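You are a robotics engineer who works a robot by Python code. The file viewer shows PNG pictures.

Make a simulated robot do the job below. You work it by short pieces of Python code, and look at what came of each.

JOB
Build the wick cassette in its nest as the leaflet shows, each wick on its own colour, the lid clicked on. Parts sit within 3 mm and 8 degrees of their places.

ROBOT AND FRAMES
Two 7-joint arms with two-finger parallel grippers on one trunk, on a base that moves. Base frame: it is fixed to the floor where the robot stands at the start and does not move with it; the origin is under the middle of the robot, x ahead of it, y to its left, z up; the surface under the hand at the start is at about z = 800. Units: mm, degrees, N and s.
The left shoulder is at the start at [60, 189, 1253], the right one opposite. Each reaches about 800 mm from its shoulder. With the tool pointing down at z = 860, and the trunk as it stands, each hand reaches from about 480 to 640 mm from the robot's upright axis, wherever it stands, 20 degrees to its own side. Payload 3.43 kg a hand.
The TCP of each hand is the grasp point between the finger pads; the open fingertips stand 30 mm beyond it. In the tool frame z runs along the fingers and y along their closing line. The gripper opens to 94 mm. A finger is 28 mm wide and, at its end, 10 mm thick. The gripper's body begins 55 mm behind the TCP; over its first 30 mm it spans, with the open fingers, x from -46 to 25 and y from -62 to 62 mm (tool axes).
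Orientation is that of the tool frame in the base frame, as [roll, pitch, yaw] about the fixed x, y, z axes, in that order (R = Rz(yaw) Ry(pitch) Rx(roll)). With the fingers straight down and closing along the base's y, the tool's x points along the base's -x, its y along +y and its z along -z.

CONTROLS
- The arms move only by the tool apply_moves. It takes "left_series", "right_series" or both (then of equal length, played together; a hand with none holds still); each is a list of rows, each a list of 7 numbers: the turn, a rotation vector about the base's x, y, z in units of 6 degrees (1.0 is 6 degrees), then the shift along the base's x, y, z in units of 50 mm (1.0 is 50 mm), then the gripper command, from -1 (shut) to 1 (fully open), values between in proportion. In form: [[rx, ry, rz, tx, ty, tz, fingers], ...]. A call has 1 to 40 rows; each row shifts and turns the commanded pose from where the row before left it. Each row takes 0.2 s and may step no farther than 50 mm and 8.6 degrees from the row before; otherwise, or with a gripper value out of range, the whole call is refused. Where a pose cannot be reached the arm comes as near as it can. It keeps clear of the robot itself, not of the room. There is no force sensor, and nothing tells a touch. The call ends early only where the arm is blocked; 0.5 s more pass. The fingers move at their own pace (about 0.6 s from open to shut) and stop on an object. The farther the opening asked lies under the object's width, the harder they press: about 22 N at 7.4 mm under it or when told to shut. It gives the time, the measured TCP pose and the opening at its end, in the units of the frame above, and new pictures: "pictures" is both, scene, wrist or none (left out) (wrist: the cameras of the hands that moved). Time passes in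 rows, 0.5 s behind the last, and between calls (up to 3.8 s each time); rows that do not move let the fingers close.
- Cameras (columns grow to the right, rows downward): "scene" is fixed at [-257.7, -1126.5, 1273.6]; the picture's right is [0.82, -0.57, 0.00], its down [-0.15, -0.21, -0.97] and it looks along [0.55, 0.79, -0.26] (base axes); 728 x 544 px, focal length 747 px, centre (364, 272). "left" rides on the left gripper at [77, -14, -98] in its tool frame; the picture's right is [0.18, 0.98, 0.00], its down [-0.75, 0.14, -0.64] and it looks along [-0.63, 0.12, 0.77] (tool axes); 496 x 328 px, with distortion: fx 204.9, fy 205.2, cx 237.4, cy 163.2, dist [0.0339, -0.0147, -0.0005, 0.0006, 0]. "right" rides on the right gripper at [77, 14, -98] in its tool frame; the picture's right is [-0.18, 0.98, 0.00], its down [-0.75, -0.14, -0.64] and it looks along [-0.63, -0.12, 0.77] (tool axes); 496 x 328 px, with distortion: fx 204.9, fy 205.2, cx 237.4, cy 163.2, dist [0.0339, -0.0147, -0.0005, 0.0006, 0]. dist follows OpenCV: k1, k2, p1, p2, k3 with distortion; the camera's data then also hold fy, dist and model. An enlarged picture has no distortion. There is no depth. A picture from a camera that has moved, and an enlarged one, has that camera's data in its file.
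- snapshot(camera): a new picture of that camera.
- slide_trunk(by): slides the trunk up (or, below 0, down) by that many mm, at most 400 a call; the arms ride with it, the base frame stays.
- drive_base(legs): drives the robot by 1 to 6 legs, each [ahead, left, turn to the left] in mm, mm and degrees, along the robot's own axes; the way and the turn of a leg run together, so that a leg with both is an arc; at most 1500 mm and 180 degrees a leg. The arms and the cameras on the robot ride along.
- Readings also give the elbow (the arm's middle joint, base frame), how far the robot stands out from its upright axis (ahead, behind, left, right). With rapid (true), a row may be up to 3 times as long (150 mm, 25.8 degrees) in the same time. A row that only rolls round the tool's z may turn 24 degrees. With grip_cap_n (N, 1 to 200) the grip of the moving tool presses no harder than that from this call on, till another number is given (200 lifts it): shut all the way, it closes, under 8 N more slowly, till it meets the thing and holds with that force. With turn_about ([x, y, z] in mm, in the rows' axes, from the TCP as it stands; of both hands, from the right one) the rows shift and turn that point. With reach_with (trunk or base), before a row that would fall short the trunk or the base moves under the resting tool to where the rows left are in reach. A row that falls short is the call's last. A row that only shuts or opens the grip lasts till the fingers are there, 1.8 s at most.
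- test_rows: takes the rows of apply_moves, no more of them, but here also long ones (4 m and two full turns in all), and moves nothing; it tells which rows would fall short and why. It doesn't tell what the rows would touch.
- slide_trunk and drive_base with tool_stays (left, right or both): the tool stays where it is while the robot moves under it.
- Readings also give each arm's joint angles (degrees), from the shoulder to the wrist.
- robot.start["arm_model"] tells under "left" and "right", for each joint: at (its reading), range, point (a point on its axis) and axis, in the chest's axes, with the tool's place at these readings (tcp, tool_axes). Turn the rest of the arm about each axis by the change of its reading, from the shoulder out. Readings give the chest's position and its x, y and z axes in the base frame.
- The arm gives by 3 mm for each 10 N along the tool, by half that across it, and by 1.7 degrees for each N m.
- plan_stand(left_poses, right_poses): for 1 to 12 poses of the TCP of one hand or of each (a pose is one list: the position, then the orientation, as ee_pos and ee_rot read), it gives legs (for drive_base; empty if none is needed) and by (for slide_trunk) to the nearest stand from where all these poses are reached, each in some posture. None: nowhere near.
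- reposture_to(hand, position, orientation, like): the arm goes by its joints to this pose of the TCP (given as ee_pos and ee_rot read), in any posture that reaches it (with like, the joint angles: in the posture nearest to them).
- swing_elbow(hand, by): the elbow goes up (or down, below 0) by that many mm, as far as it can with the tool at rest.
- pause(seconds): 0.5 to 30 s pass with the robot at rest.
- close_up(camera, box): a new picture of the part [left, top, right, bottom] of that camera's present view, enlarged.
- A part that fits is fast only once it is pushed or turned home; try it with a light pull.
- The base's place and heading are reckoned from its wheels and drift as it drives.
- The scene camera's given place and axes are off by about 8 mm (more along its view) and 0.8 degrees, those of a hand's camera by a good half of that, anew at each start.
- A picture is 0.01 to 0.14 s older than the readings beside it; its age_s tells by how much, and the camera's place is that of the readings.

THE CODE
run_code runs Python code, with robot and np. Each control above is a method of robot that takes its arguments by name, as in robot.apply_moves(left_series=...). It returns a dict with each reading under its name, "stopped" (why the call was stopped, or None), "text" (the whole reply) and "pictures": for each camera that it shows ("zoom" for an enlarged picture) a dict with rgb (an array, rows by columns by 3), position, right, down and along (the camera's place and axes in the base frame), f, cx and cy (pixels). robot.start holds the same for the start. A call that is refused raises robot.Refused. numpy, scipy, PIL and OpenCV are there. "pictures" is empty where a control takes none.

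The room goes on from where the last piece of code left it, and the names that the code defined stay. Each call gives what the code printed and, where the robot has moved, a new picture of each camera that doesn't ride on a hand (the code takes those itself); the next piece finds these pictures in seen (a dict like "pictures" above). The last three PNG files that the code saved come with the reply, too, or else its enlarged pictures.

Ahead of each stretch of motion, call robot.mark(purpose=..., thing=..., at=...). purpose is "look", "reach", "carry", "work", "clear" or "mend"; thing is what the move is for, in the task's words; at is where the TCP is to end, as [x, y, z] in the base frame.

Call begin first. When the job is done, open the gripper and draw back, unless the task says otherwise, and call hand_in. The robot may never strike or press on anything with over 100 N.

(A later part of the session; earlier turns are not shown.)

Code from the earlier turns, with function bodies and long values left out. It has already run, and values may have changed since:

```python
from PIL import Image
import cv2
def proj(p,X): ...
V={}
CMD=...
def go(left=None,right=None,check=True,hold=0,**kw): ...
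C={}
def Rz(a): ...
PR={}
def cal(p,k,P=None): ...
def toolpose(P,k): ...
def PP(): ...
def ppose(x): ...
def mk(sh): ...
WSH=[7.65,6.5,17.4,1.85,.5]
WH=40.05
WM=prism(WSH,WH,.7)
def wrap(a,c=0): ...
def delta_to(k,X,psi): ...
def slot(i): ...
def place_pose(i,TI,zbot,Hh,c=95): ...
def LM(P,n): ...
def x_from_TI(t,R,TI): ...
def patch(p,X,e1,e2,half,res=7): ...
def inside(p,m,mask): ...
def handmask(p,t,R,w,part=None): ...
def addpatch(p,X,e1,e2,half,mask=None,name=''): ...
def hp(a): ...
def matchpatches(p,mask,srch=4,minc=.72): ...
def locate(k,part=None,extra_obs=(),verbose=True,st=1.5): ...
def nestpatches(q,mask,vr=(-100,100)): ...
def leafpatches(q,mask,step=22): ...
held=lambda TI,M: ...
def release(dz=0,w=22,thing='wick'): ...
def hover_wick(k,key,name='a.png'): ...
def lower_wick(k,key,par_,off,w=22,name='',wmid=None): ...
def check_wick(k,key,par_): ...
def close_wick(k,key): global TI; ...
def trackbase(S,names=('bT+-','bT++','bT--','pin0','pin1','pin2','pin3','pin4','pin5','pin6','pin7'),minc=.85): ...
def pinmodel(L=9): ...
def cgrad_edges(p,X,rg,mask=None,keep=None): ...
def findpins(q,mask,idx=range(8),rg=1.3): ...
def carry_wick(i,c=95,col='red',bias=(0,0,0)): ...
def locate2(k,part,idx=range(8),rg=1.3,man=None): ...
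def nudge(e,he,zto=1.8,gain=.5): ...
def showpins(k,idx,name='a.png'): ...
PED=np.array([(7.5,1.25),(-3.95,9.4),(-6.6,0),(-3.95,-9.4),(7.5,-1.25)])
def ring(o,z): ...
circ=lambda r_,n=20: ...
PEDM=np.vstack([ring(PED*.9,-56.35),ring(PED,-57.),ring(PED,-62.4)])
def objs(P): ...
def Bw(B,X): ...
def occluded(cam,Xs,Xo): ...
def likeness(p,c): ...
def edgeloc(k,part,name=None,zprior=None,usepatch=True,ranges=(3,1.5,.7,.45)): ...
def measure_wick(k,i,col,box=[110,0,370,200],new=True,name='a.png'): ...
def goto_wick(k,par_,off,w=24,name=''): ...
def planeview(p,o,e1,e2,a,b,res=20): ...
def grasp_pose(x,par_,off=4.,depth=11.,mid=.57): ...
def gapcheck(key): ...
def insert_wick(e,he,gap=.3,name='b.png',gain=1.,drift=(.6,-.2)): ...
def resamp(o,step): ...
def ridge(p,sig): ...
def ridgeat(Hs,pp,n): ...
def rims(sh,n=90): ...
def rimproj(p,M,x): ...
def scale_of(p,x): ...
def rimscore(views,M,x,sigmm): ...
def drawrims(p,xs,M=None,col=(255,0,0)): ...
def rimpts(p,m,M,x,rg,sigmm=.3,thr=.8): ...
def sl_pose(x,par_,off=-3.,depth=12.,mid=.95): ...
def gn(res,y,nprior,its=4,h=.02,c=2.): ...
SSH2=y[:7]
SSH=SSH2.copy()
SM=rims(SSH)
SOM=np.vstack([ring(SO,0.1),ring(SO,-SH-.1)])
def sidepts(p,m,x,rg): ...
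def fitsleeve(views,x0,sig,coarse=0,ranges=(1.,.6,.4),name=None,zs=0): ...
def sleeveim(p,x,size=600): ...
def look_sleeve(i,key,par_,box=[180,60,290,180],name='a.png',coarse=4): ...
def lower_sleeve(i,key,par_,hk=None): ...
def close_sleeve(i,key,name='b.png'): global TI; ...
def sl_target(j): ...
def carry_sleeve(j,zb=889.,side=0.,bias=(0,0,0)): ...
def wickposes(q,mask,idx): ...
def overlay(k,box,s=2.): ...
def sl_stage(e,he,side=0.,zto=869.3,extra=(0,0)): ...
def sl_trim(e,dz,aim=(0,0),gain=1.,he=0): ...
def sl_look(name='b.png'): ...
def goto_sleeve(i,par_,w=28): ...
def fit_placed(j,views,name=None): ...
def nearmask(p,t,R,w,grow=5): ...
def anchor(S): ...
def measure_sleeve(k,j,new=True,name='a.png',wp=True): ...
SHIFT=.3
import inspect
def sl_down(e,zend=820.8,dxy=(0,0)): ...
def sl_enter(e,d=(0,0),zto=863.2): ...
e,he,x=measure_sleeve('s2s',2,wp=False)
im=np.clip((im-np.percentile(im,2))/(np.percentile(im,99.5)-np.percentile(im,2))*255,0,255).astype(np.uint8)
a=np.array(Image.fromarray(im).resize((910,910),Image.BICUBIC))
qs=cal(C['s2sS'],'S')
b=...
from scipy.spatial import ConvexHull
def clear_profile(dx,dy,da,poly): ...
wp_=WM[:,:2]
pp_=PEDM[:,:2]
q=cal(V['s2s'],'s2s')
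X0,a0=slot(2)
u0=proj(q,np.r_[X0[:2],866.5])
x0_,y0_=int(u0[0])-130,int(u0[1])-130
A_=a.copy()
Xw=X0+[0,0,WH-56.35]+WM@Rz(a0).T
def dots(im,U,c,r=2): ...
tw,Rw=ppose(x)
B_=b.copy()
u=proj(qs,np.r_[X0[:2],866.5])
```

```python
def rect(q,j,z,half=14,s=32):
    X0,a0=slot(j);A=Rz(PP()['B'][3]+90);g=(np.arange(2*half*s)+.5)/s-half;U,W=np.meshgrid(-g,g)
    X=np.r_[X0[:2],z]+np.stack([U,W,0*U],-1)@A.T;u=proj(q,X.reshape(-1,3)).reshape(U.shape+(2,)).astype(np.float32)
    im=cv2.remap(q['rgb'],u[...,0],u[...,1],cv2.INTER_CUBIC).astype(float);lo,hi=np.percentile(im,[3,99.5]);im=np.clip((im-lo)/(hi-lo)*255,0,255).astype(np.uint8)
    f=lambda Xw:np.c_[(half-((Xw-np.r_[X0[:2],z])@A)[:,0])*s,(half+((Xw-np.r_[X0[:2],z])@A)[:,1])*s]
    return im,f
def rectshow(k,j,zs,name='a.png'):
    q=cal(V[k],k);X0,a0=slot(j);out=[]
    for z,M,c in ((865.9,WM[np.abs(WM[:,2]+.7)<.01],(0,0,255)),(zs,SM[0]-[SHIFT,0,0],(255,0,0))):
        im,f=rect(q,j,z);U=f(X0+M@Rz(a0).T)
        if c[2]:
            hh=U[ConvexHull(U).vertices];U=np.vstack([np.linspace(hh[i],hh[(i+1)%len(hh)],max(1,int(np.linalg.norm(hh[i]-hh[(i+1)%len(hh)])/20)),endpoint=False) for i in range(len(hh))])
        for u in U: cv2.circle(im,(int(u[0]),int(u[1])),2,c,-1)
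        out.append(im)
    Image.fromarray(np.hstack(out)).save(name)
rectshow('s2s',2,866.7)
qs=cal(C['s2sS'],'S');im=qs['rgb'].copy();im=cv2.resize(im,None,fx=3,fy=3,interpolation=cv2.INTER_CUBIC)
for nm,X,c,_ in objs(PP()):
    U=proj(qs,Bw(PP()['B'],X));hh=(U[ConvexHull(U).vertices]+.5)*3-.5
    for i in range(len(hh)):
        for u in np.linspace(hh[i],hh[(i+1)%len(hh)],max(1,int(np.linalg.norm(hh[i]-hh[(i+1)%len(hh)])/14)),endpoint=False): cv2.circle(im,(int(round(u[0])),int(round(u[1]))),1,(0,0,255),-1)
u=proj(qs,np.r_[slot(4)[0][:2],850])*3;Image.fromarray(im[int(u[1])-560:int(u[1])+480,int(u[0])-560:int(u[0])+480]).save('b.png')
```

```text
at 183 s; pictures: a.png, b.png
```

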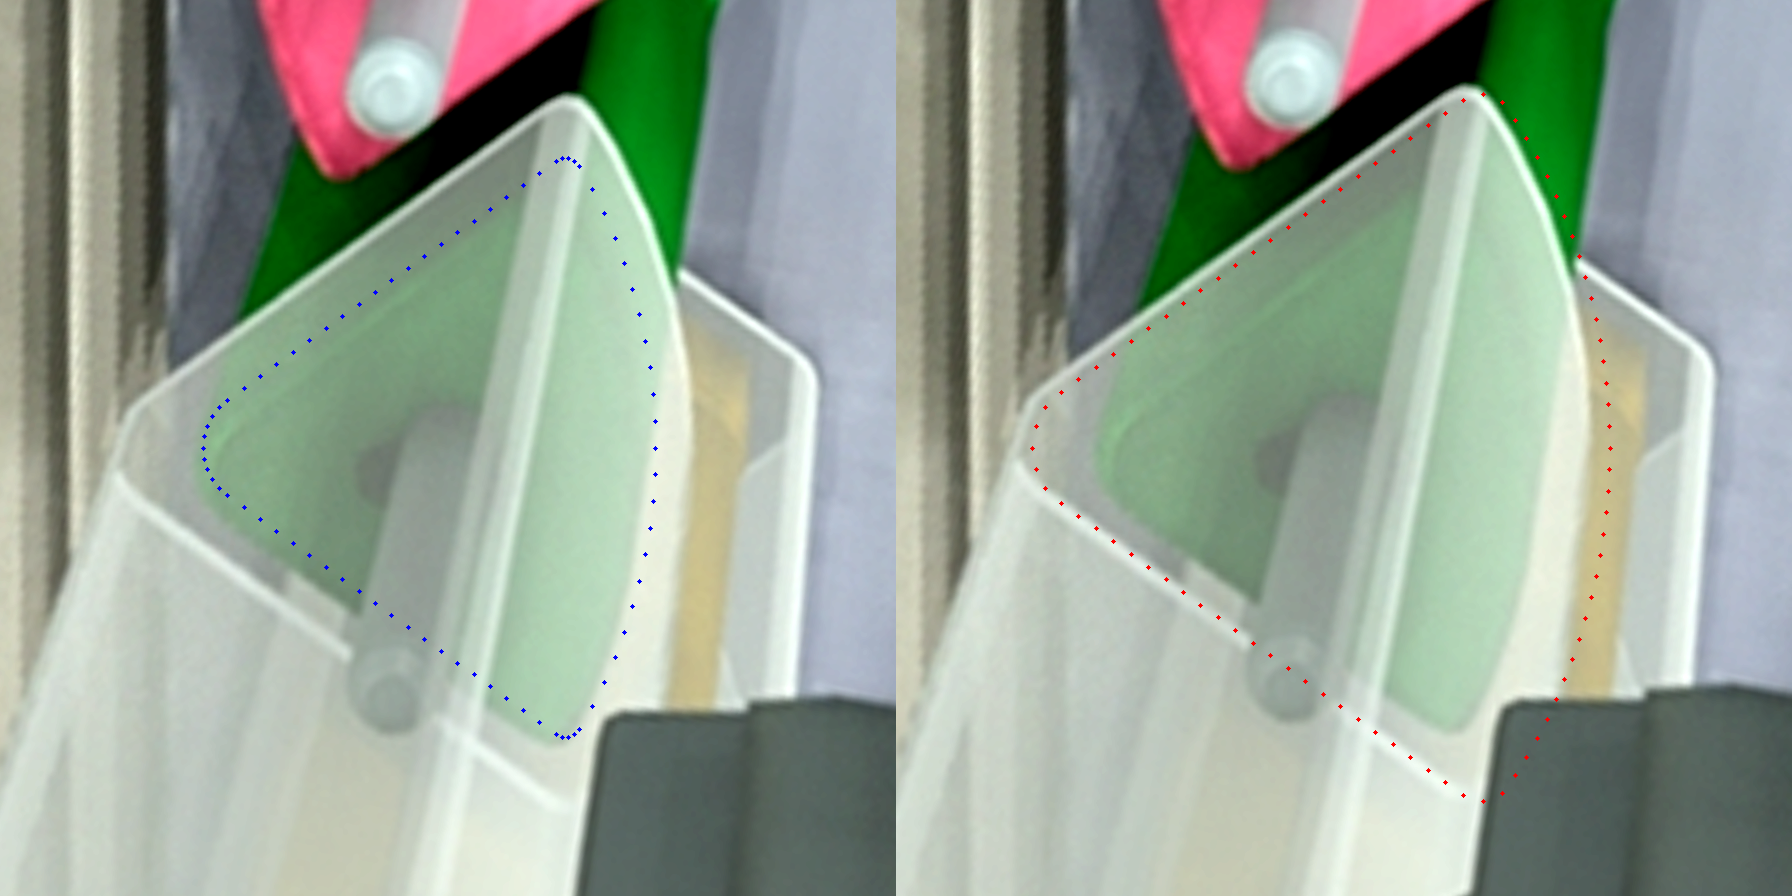

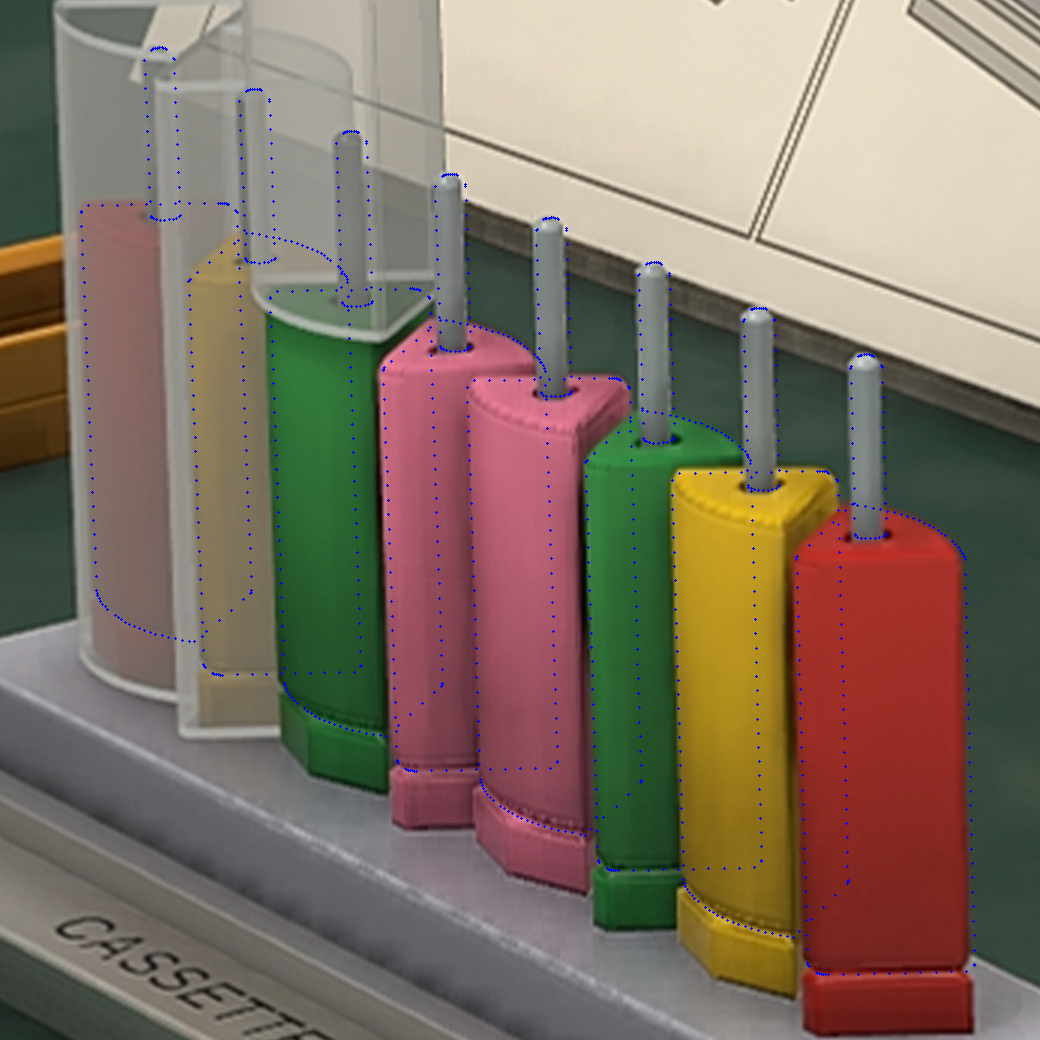

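```python
print([k for k in V if k.startswith('s0') or k.startswith('s1')])
Bnow=PR['B'][0].copy();PR['B'][0]=np.array([297.8,-51.3,809.5,-85.1])
rectshow('s1q',1,870.3,'a.png');PR['B'][0]=Bnow
```

```text
['s0g', 's0c', 's0p', 's0q', 's0r', 's0s', 's0t', 's1h', 's1g', 's1c', 's1p', 's1q', 's1d', 's1e', 's1f', 's1r']
at 183 s; pictures: a.png
```

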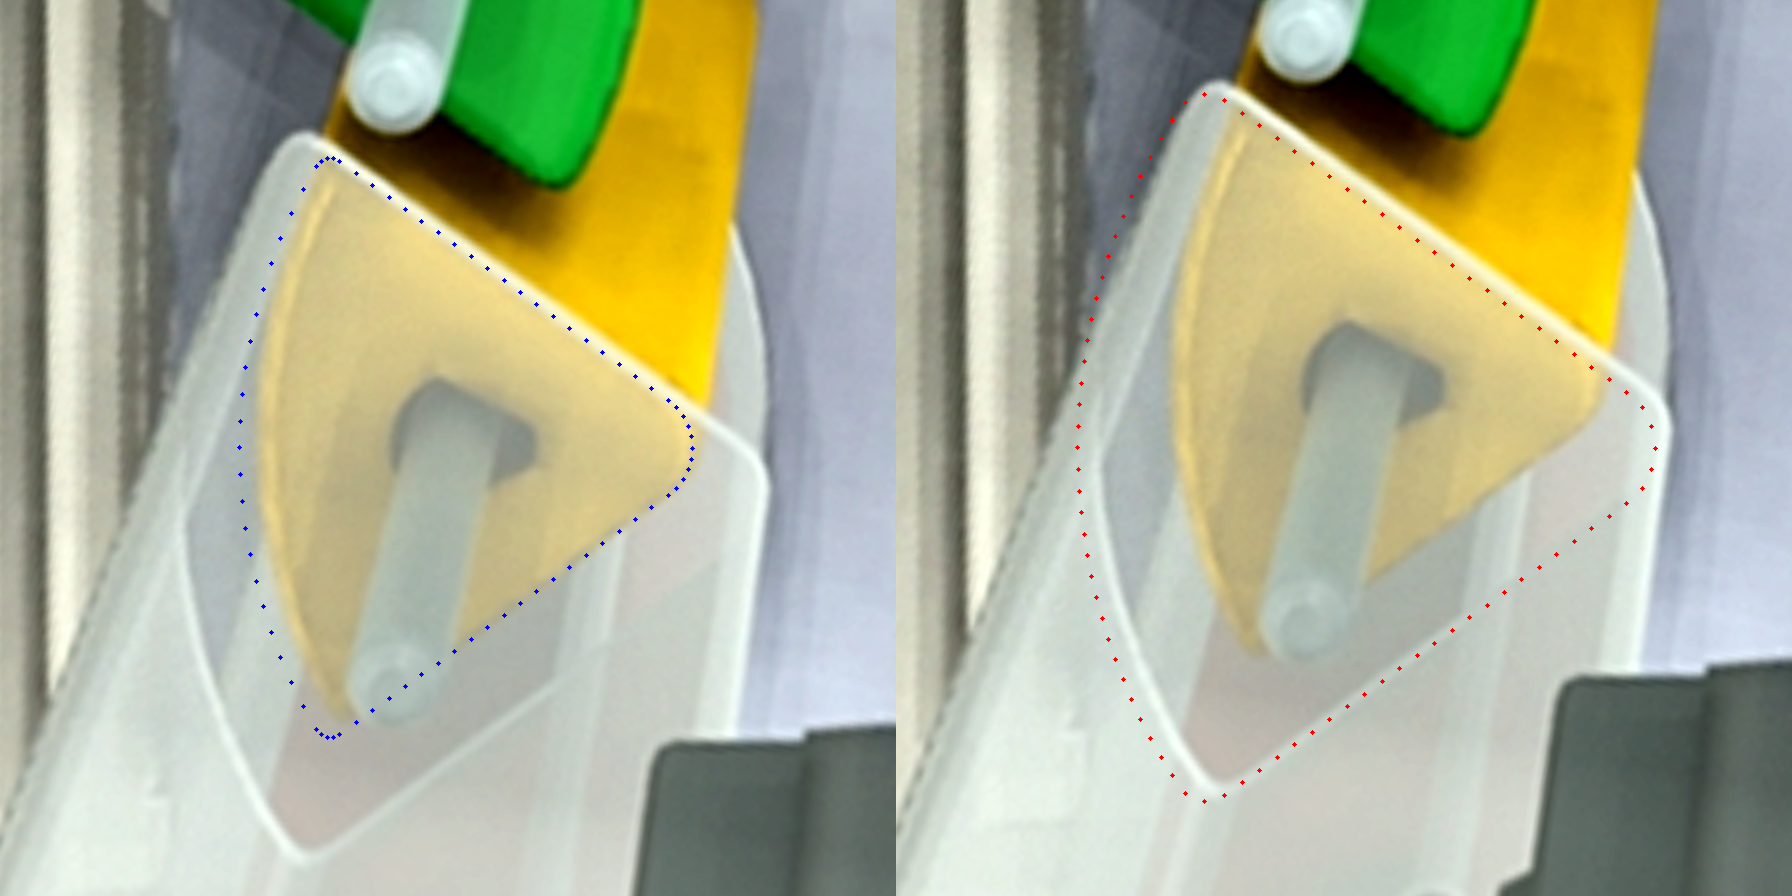

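```python
c=CMD['right']
robot.mark(purpose='mend',thing='clear sleeve over its wick',at=list(map(float,c['p']+[0,.4,-42])))
go(right=[(c['p']+[-.1,.4,3.6],c['psi'],0,1.8)],ease=False)
e,he,x=measure_sleeve('s2t',2,wp=False,name='b.png');rectshow('s2t',2,e[2],'a.png')
```

```text
right cmd [300.84 -28.63 948.01] 94.44 meas-cmd [ 0.26 -2.27 -1.11] rot [0.18 0.21 0.06] w 17.8 j [-29.6, 57.5, 15.0, 96.7, 1.0, 10.8, -38.9]
t 184.0 stopped None chest [-47.5, -205.9, 1310.3] out [446.0, 264.0, 295.0, 277.0]
base shift [-0.1   0.17  0.   -0.02] n 9 med px 0.16
edgeloc [-1.2  -0.53 -0.05  0.03 -0.03  0.16 -0.06 -0.12 -0.03] patches 8 wick1:5/0.28 wick2:13/0.05 wick3:74/0.12 tip3:19/0.03 wick4:53/0.33 tip4:19/0.03 wick5:85/0.15 tip5:17/0.05 wick6:47/0.25 tip6:16/0.05 plate:113/0.14
 B [298.87 -52.08 809.5  -85.08] nest [298.38 -50.89   4.93]
sleeve [298.71 -24.62 928.88   5.02  -0.47   0.49] n [([27, 72], 23)] med 0.05
 slip in hand [ 0.34  1.05  0.   -0.06 -0.45 -0.22]
sleeve [298.31 -26.05 932.31   5.02  -0.47   0.49] n [([10, 66], 22), ([20, 78], 60)] med 0.06
BOTTOM-TARGET [  1.38   0.03 867.2 ] (wrist only [ 1.57 -0.1 ] ) heading err 0.11 tilt [-0.47  0.49] dz -3.6 wick off [ 0.21  0.16 -0.17]
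at 184 s; pictures: scene, b.png, a.png
```

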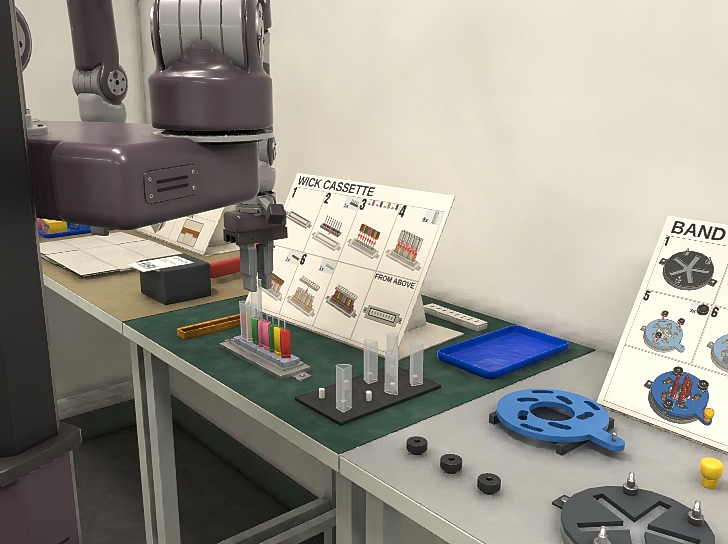

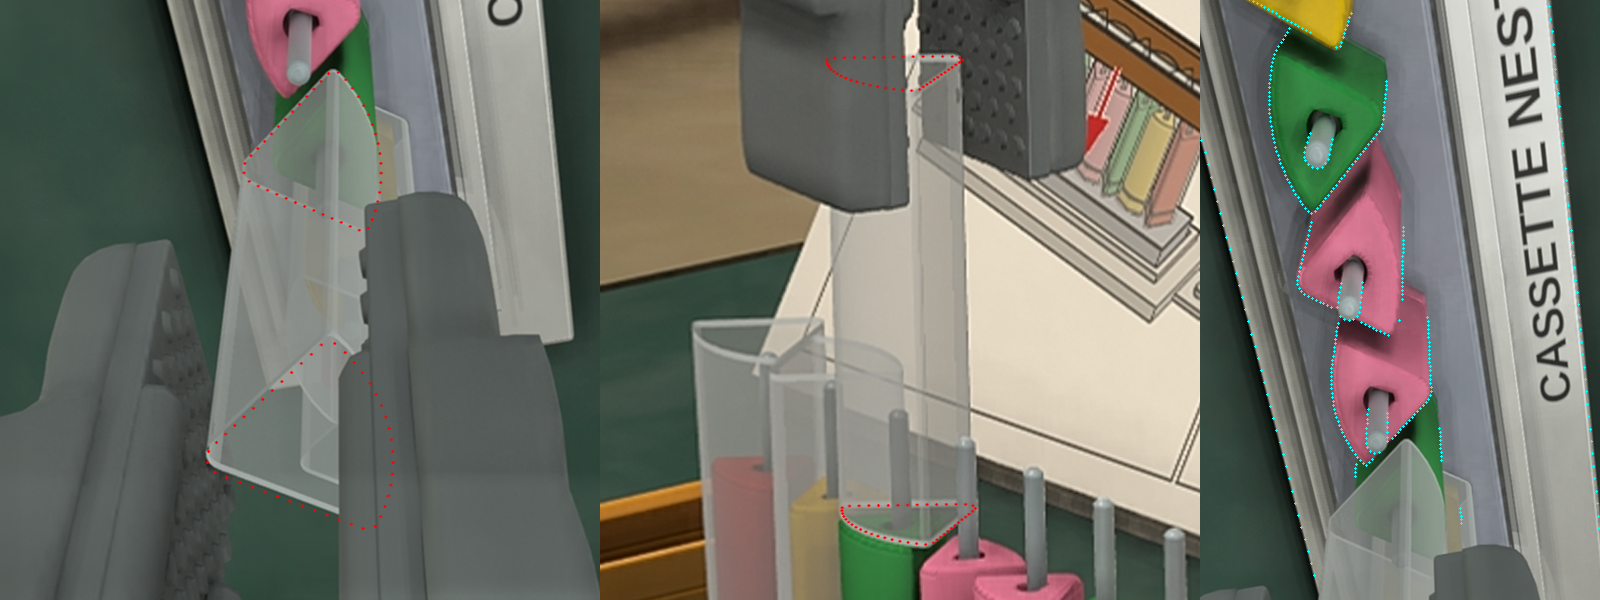

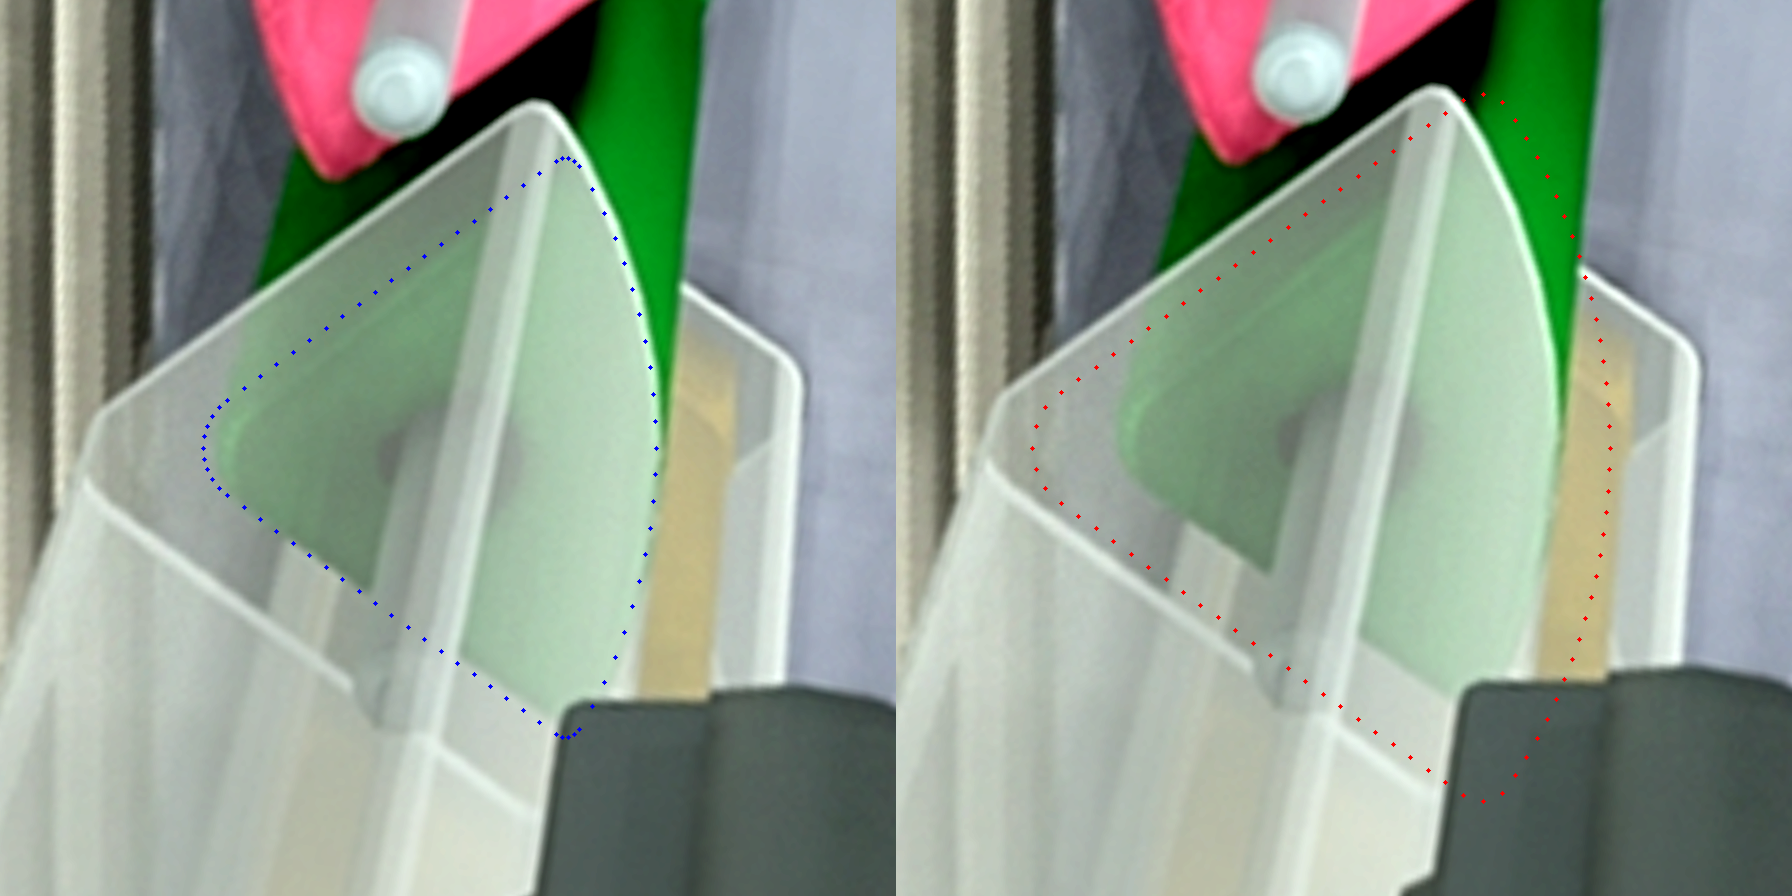

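```python
t,R=toolpose(PP(),'s2t');tw,Rw=ppose(x);TI=(R.T@(tw-t),R.T@Rw)
c=CMD['right'];go(right=[(c['p']+[-.8,.1,-1.0],c['psi'],0,1.8)],ease=False)
e,he,x=measure_sleeve('s2u',2,wp=False,name='b.png');rectshow('s2u',2,e[2],'a.png')
```

```text
right cmd [300.04 -28.53 947.01] 94.44 meas-cmd [ 0.66 -2.67 -0.31] rot [0.29 0.12 0.06] w 17.8 j [-29.6, 57.4, 15.2, 96.9, 0.9, 10.4, -38.8]
t 184.8 stopped None chest [-47.5, -205.8, 1310.4] out [445.0, 264.0, 295.0, 277.0]
base shift [-0.01 -0.    0.    0.01] n 10 med px 0.07
edgeloc [-0.65 -0.67 -0.14  0.04 -0.06  0.16 -0.03 -0.04 -0.02] patches 8 wick1:4/0.30 wick2:13/0.07 wick3:73/0.11 tip3:19/0.03 wick4:51/0.40 tip4:19/0.04 wick5:85/0.14 tip5:17/0.05 wick6:41/0.16 tip6:16/0.08 plate:113/0.13
 B [298.83 -52.12 809.5  -85.09] nest [298.38 -50.89   4.93]
sleeve [297.41 -27.08 932.     5.04   0.26  -0.1 ] n [([36, 65], 21)] med 0.06
 slip in hand [-0.46 -0.71 -0.    0.01  0.61 -0.48]
sleeve [297.27 -27.18 932.2    5.04   0.26  -0.1 ] n [([31, 61], 25), ([22, 79], 103)] med 0.06
BOTTOM-TARGET [  1.04  -0.23 867.09] (wrist only [ 1.16 -0.3 ] ) heading err 0.13 tilt [ 0.26 -0.1 ] dz -0.4 wick off [ 0.21  0.16 -0.17]
at 185 s; pictures: scene, b.png, a.png
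```

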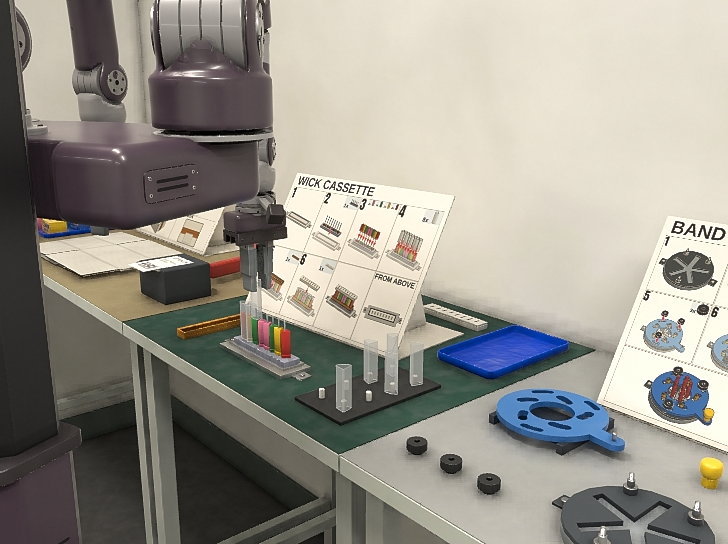

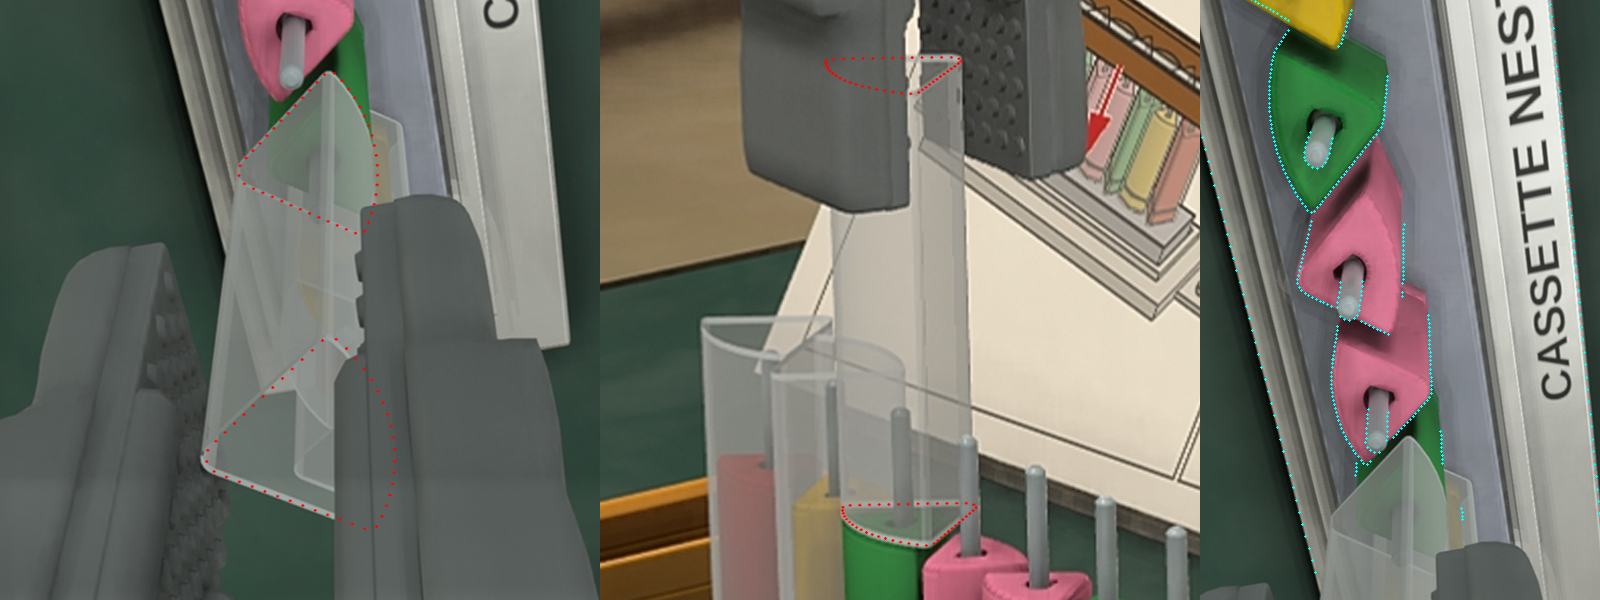

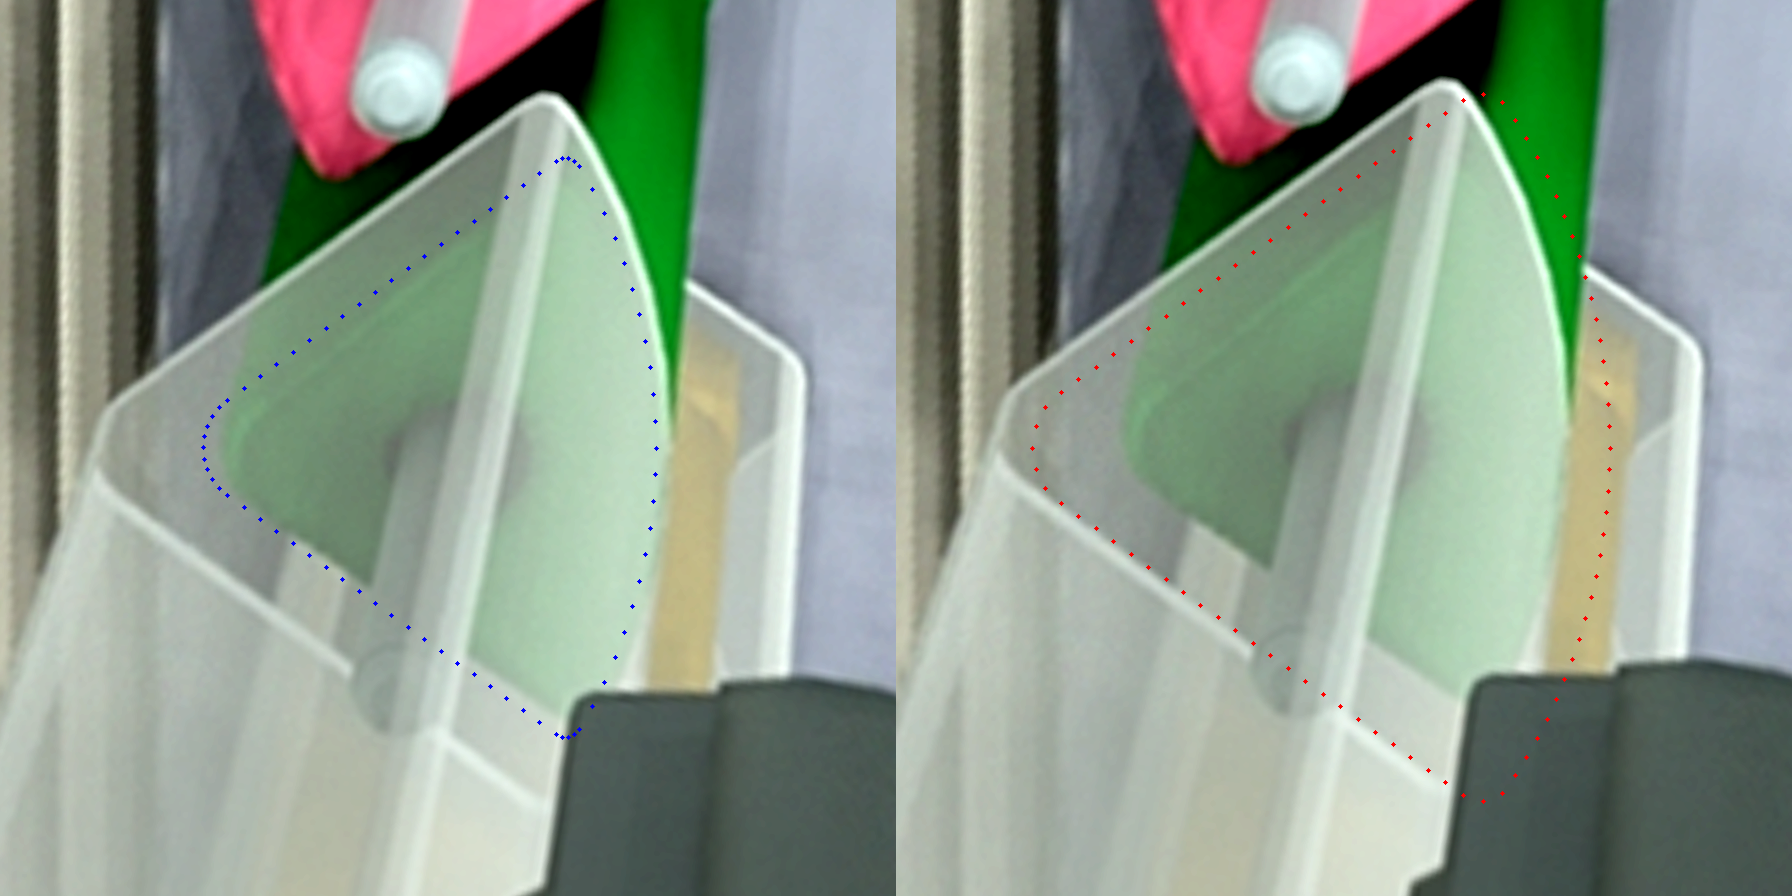

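```python
c=CMD['right'];p=c['p']+[-.65,1.0,0]
go(right=[(c['p']+[0,0,3.5],c['psi'],0,3.6),(p+[0,0,4.5],c['psi'],0,2),(p+[0,0,1.3],c['psi'],0,1.7)],ease=False)
e,he,x=measure_sleeve('s2v',2,wp=False,name='b.png');rectshow('s2v',2,e[2],'a.png')
```

```text
right cmd [299.39 -27.53 948.31] 94.44 meas-cmd [ 1.31 -1.07  0.59] rot [0.19 0.12 0.16] w 17.8 j [-29.8, 57.3, 15.1, 96.8, 0.7, 10.9, -38.4]
t 185.9 stopped None chest [-47.3, -205.8, 1310.4] out [446.0, 264.0, 295.0, 277.0]
base shift [-0.02  0.26  0.   -0.  ] n 9 med px 0.11
edgeloc [-0.75 -0.93 -0.91  0.02 -0.02  0.09  0.01  0.01 -0.01] patches 8 wick1:7/0.18 wick2:18/0.08 wick3:74/0.13 tip3:20/0.03 wick4:48/0.40 tip4:17/0.03 wick5:84/0.15 tip5:17/0.06 wick6:37/0.16 tip6:15/0.07 plate:113/0.14
 B [298.82 -51.85 809.5  -85.1 ] nest [298.38 -50.89   4.93]
sleeve [296.94 -25.53 933.81   5.11   0.21   0.1 ] n [([37, 69], 19)] med 0.05
 slip in hand [-0.31 -0.79 -0.    0.06  0.67 -0.31]
sleeve [296.8  -25.58 933.94   5.11   0.21   0.1 ] n [([37, 65], 22), ([21, 85], 93)] med 0.08
BOTTOM-TARGET [  0.35   1.04 868.83] (wrist only [0.48 1.  ] ) heading err 0.21 tilt [0.21 0.1 ] dz -0.2 wick off [ 0.21  0.16 -0.17]
at 186 s; pictures: scene, b.png, a.png
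```

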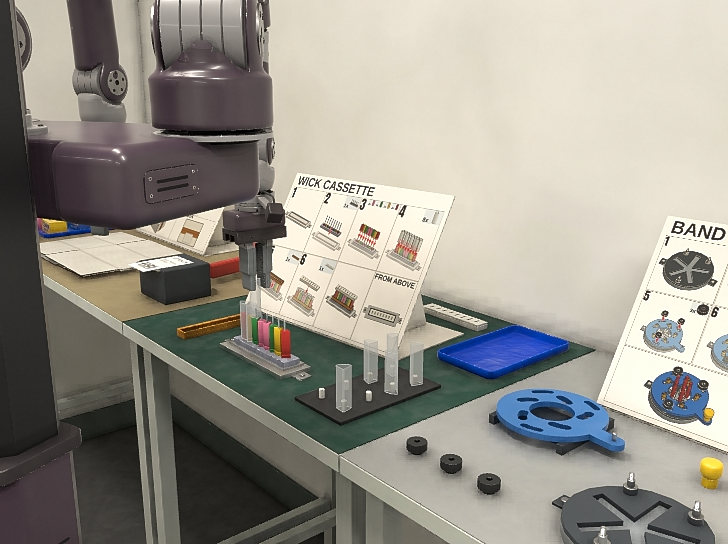

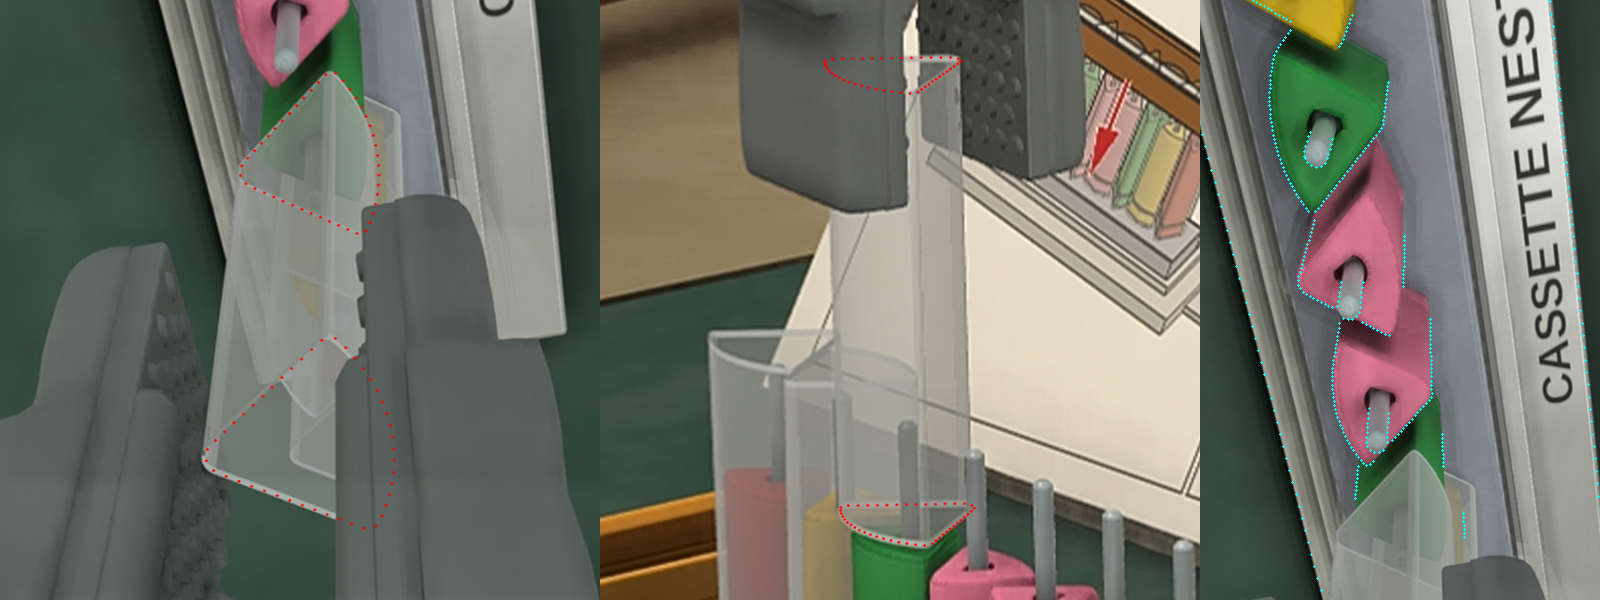

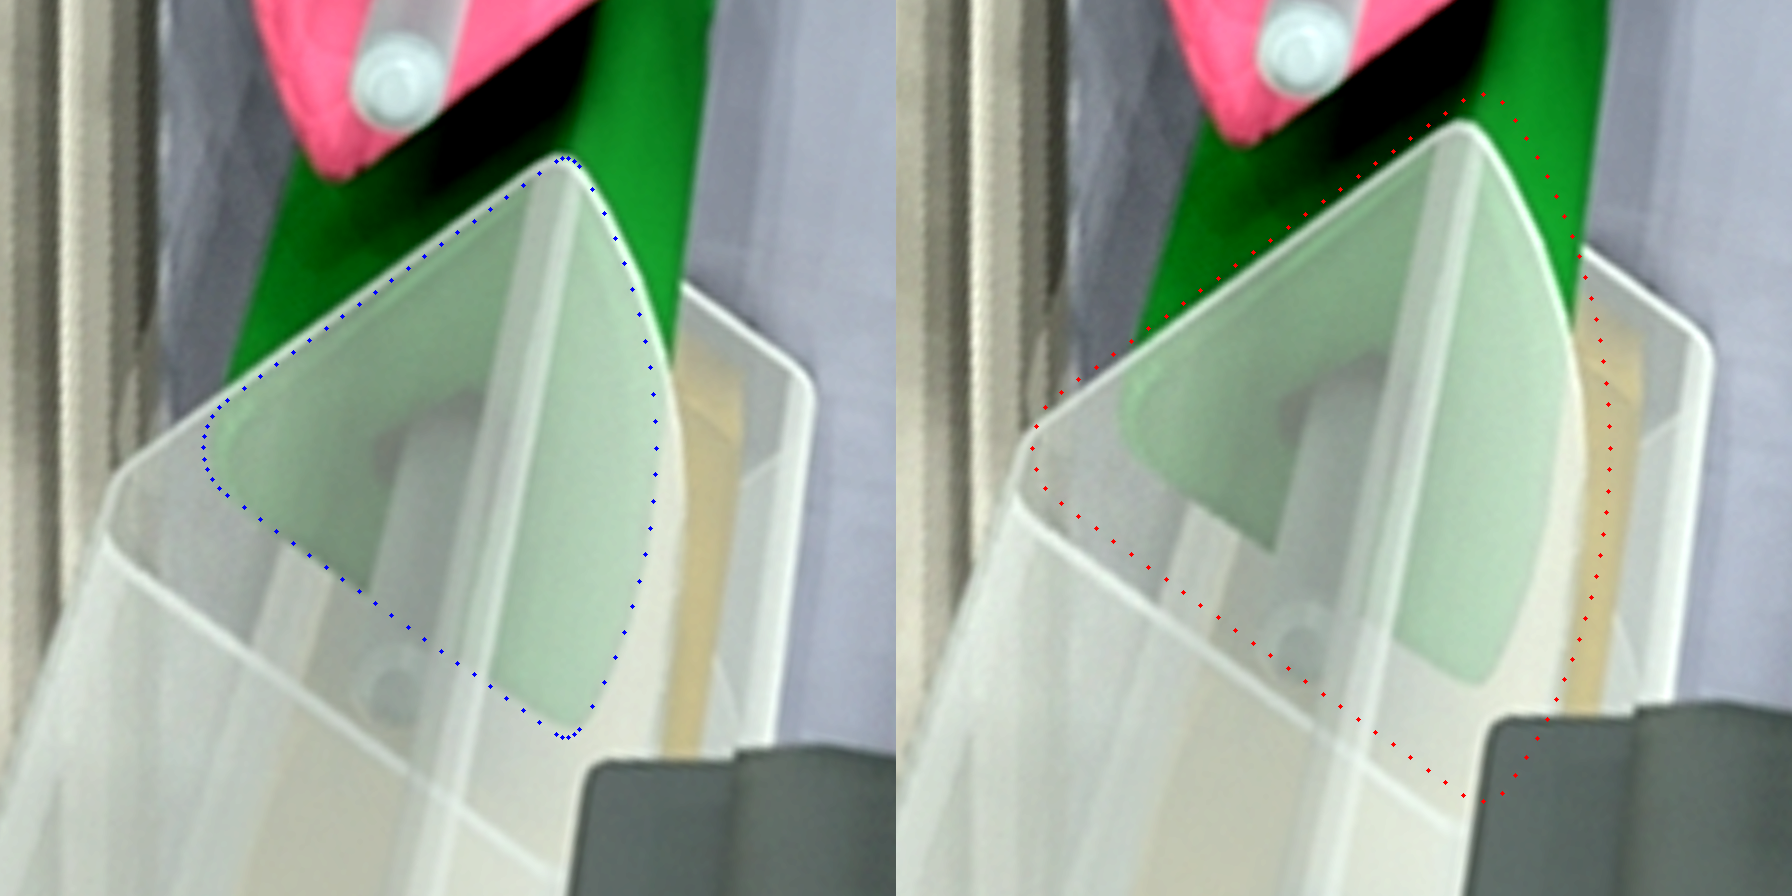

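```python
c=CMD['right'];go(right=[(c['p']+[-.45,-.75,-1.0],c['psi'],0,1.8)],ease=False)
e,he,x=measure_sleeve('s2w',2,wp=False,name='b.png');rectshow('s2w',2,e[2],'a.png')
```

```text
right cmd [298.94 -28.28 947.31] 94.44 meas-cmd [ 1.36 -2.92  0.49] rot [0.19 0.12 0.06] w 17.8 j [-29.9, 57.3, 15.2, 96.8, 0.7, 10.6, -38.3]
t 186.3 stopped None chest [-47.4, -205.8, 1310.4] out [445.0, 264.0, 295.0, 277.0]
base shift [-0.03  0.01  0.    0.01] n 11 med px 0.09
edgeloc [-0.8   0.85 -0.47  0.08 -0.05  0.17  0.03  0.   -0.01] patches 8 wick1:6/0.15 wick2:17/0.09 wick3:74/0.12 tip3:23/0.02 wick4:48/0.40 tip4:17/0.02 wick5:85/0.14 tip5:17/0.05 wick6:39/0.15 tip6:15/0.06 plate:113/0.13
 B [298.82 -51.83 809.5  -85.1 ] nest [298.38 -50.89   4.93]
sleeve [296.74 -25.61 933.31   5.05   0.26   0.01] n [([37, 69], 20)] med 0.04
 slip in hand [-0.34 -0.76 -0.    0.01  0.67 -0.37]
sleeve [296.6  -25.59 933.3    5.05   0.26   0.01] n [([37, 68], 23), ([22, 84], 86)] med 0.07
BOTTOM-TARGET [  0.26   1.07 868.19] (wrist only [0.4  1.04] ) heading err 0.15 tilt [0.26 0.01] dz 0.0 wick off [ 0.21  0.16 -0.17]
at 186 s; pictures: scene, b.png, a.png
```

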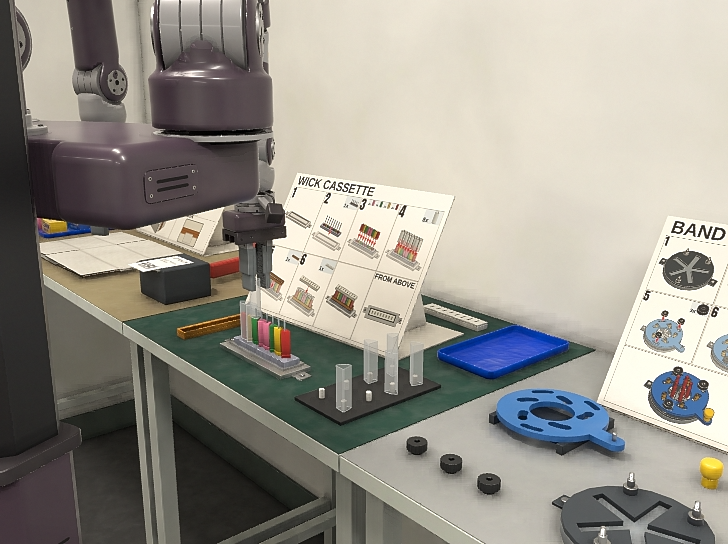

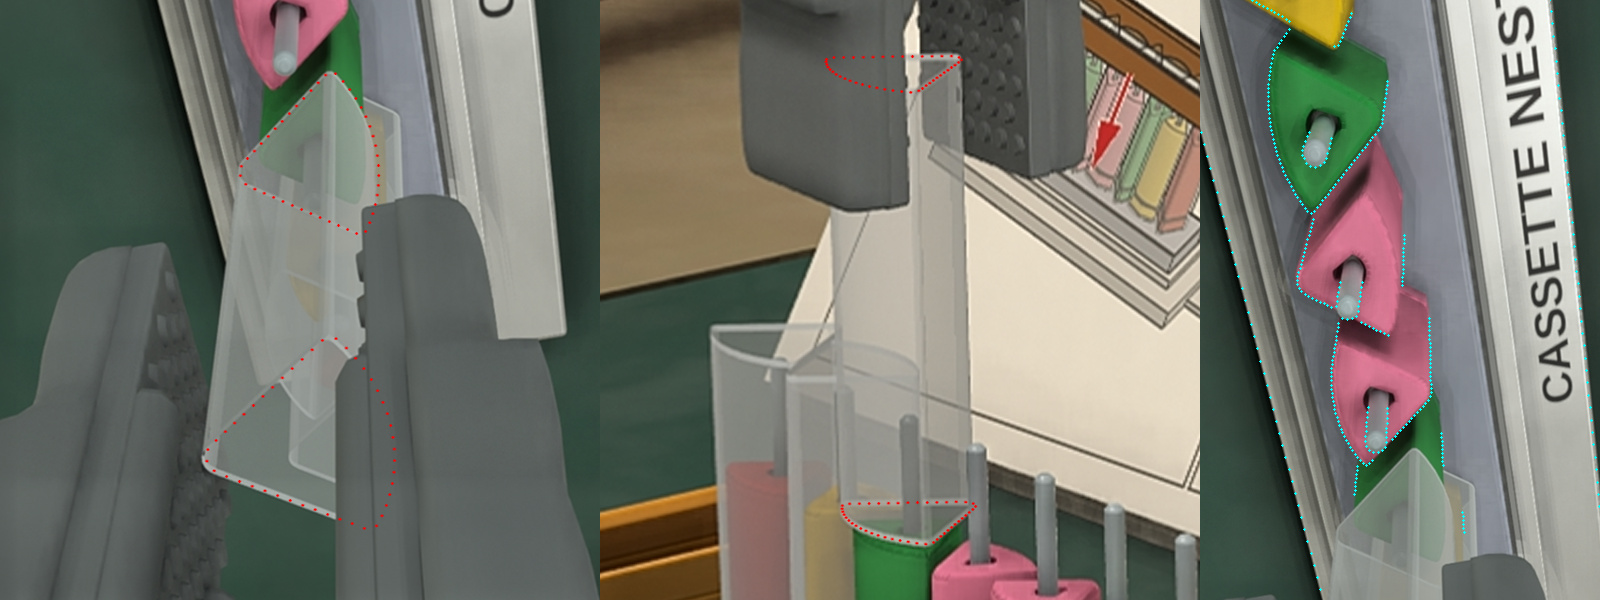

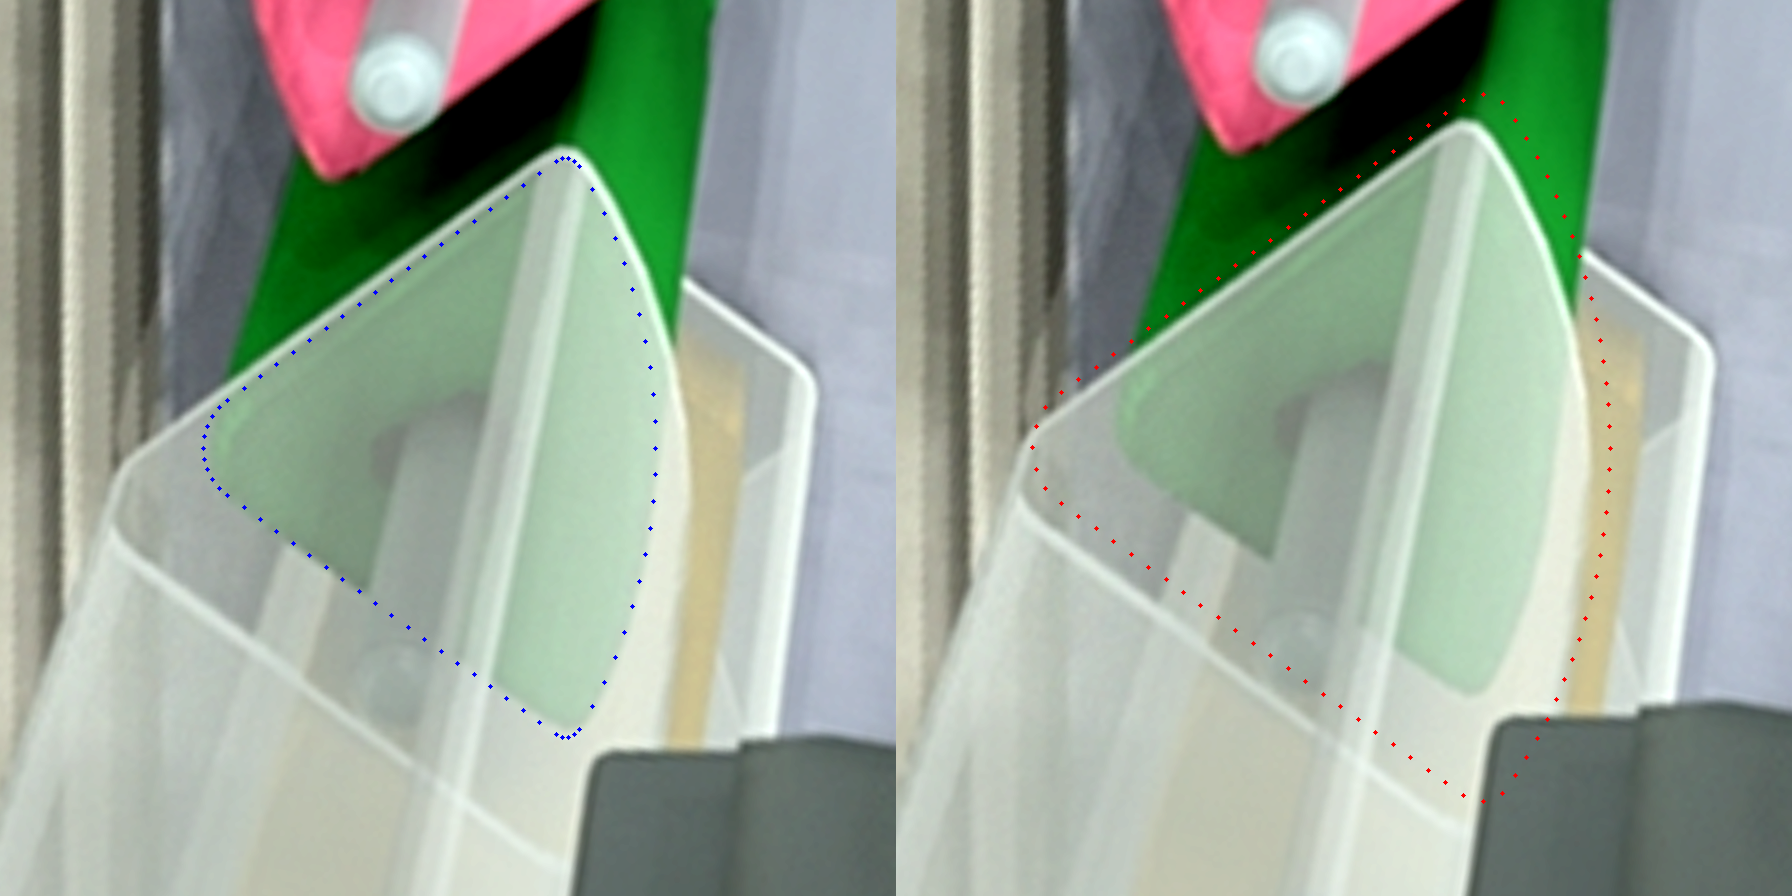

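```python
c=CMD['right'];go(right=[(c['p']+[-.35,-.75,-.3],c['psi'],0,1.8)],ease=False)
e,he,x=measure_sleeve('s2x',2,wp=False,name='b.png');rectshow('s2x',2,e[2],'a.png')
```

```text
right cmd [298.59 -29.03 947.01] 94.44 meas-cmd [ 1.41 -1.77  0.89] rot [0.19 0.12 0.06] w 17.8 j [-29.9, 57.3, 15.3, 96.9, 0.7, 10.4, -38.3]
t 186.8 stopped None chest [-47.3, -205.8, 1310.4] out [444.0, 264.0, 295.0, 277.0]
base shift [0.   0.02 0.   0.01] n 10 med px 0.08
edgeloc [-0.24  0.16 -0.86  0.06 -0.05  0.17  0.    0.01 -0.  ] patches 8 wick2:14/0.09 wick3:74/0.11 tip3:22/0.03 wick4:49/0.41 tip4:18/0.02 wick5:85/0.16 tip5:17/0.06 wick6:42/0.15 tip6:15/0.06 plate:115/0.13
 B [298.82 -51.8  809.5  -85.09] nest [298.38 -50.89   4.93]
sleeve [296.06 -26.16 932.51   4.97   0.23  -0.12] n [([37, 60], 21)] med 0.06
 slip in hand [-0.43 -0.72 -0.   -0.06  0.66 -0.5 ]
sleeve [295.92 -26.1  932.4    4.97   0.23  -0.12] n [([36, 57], 23), ([22, 84], 83)] med 0.08
BOTTOM-TARGET [ -0.27   0.49 867.29] (wrist only [-0.14  0.43] ) heading err 0.07 tilt [ 0.23 -0.12] dz 0.0 wick off [ 0.21  0.16 -0.17]
at 187 s; pictures: scene, b.png, a.png
```

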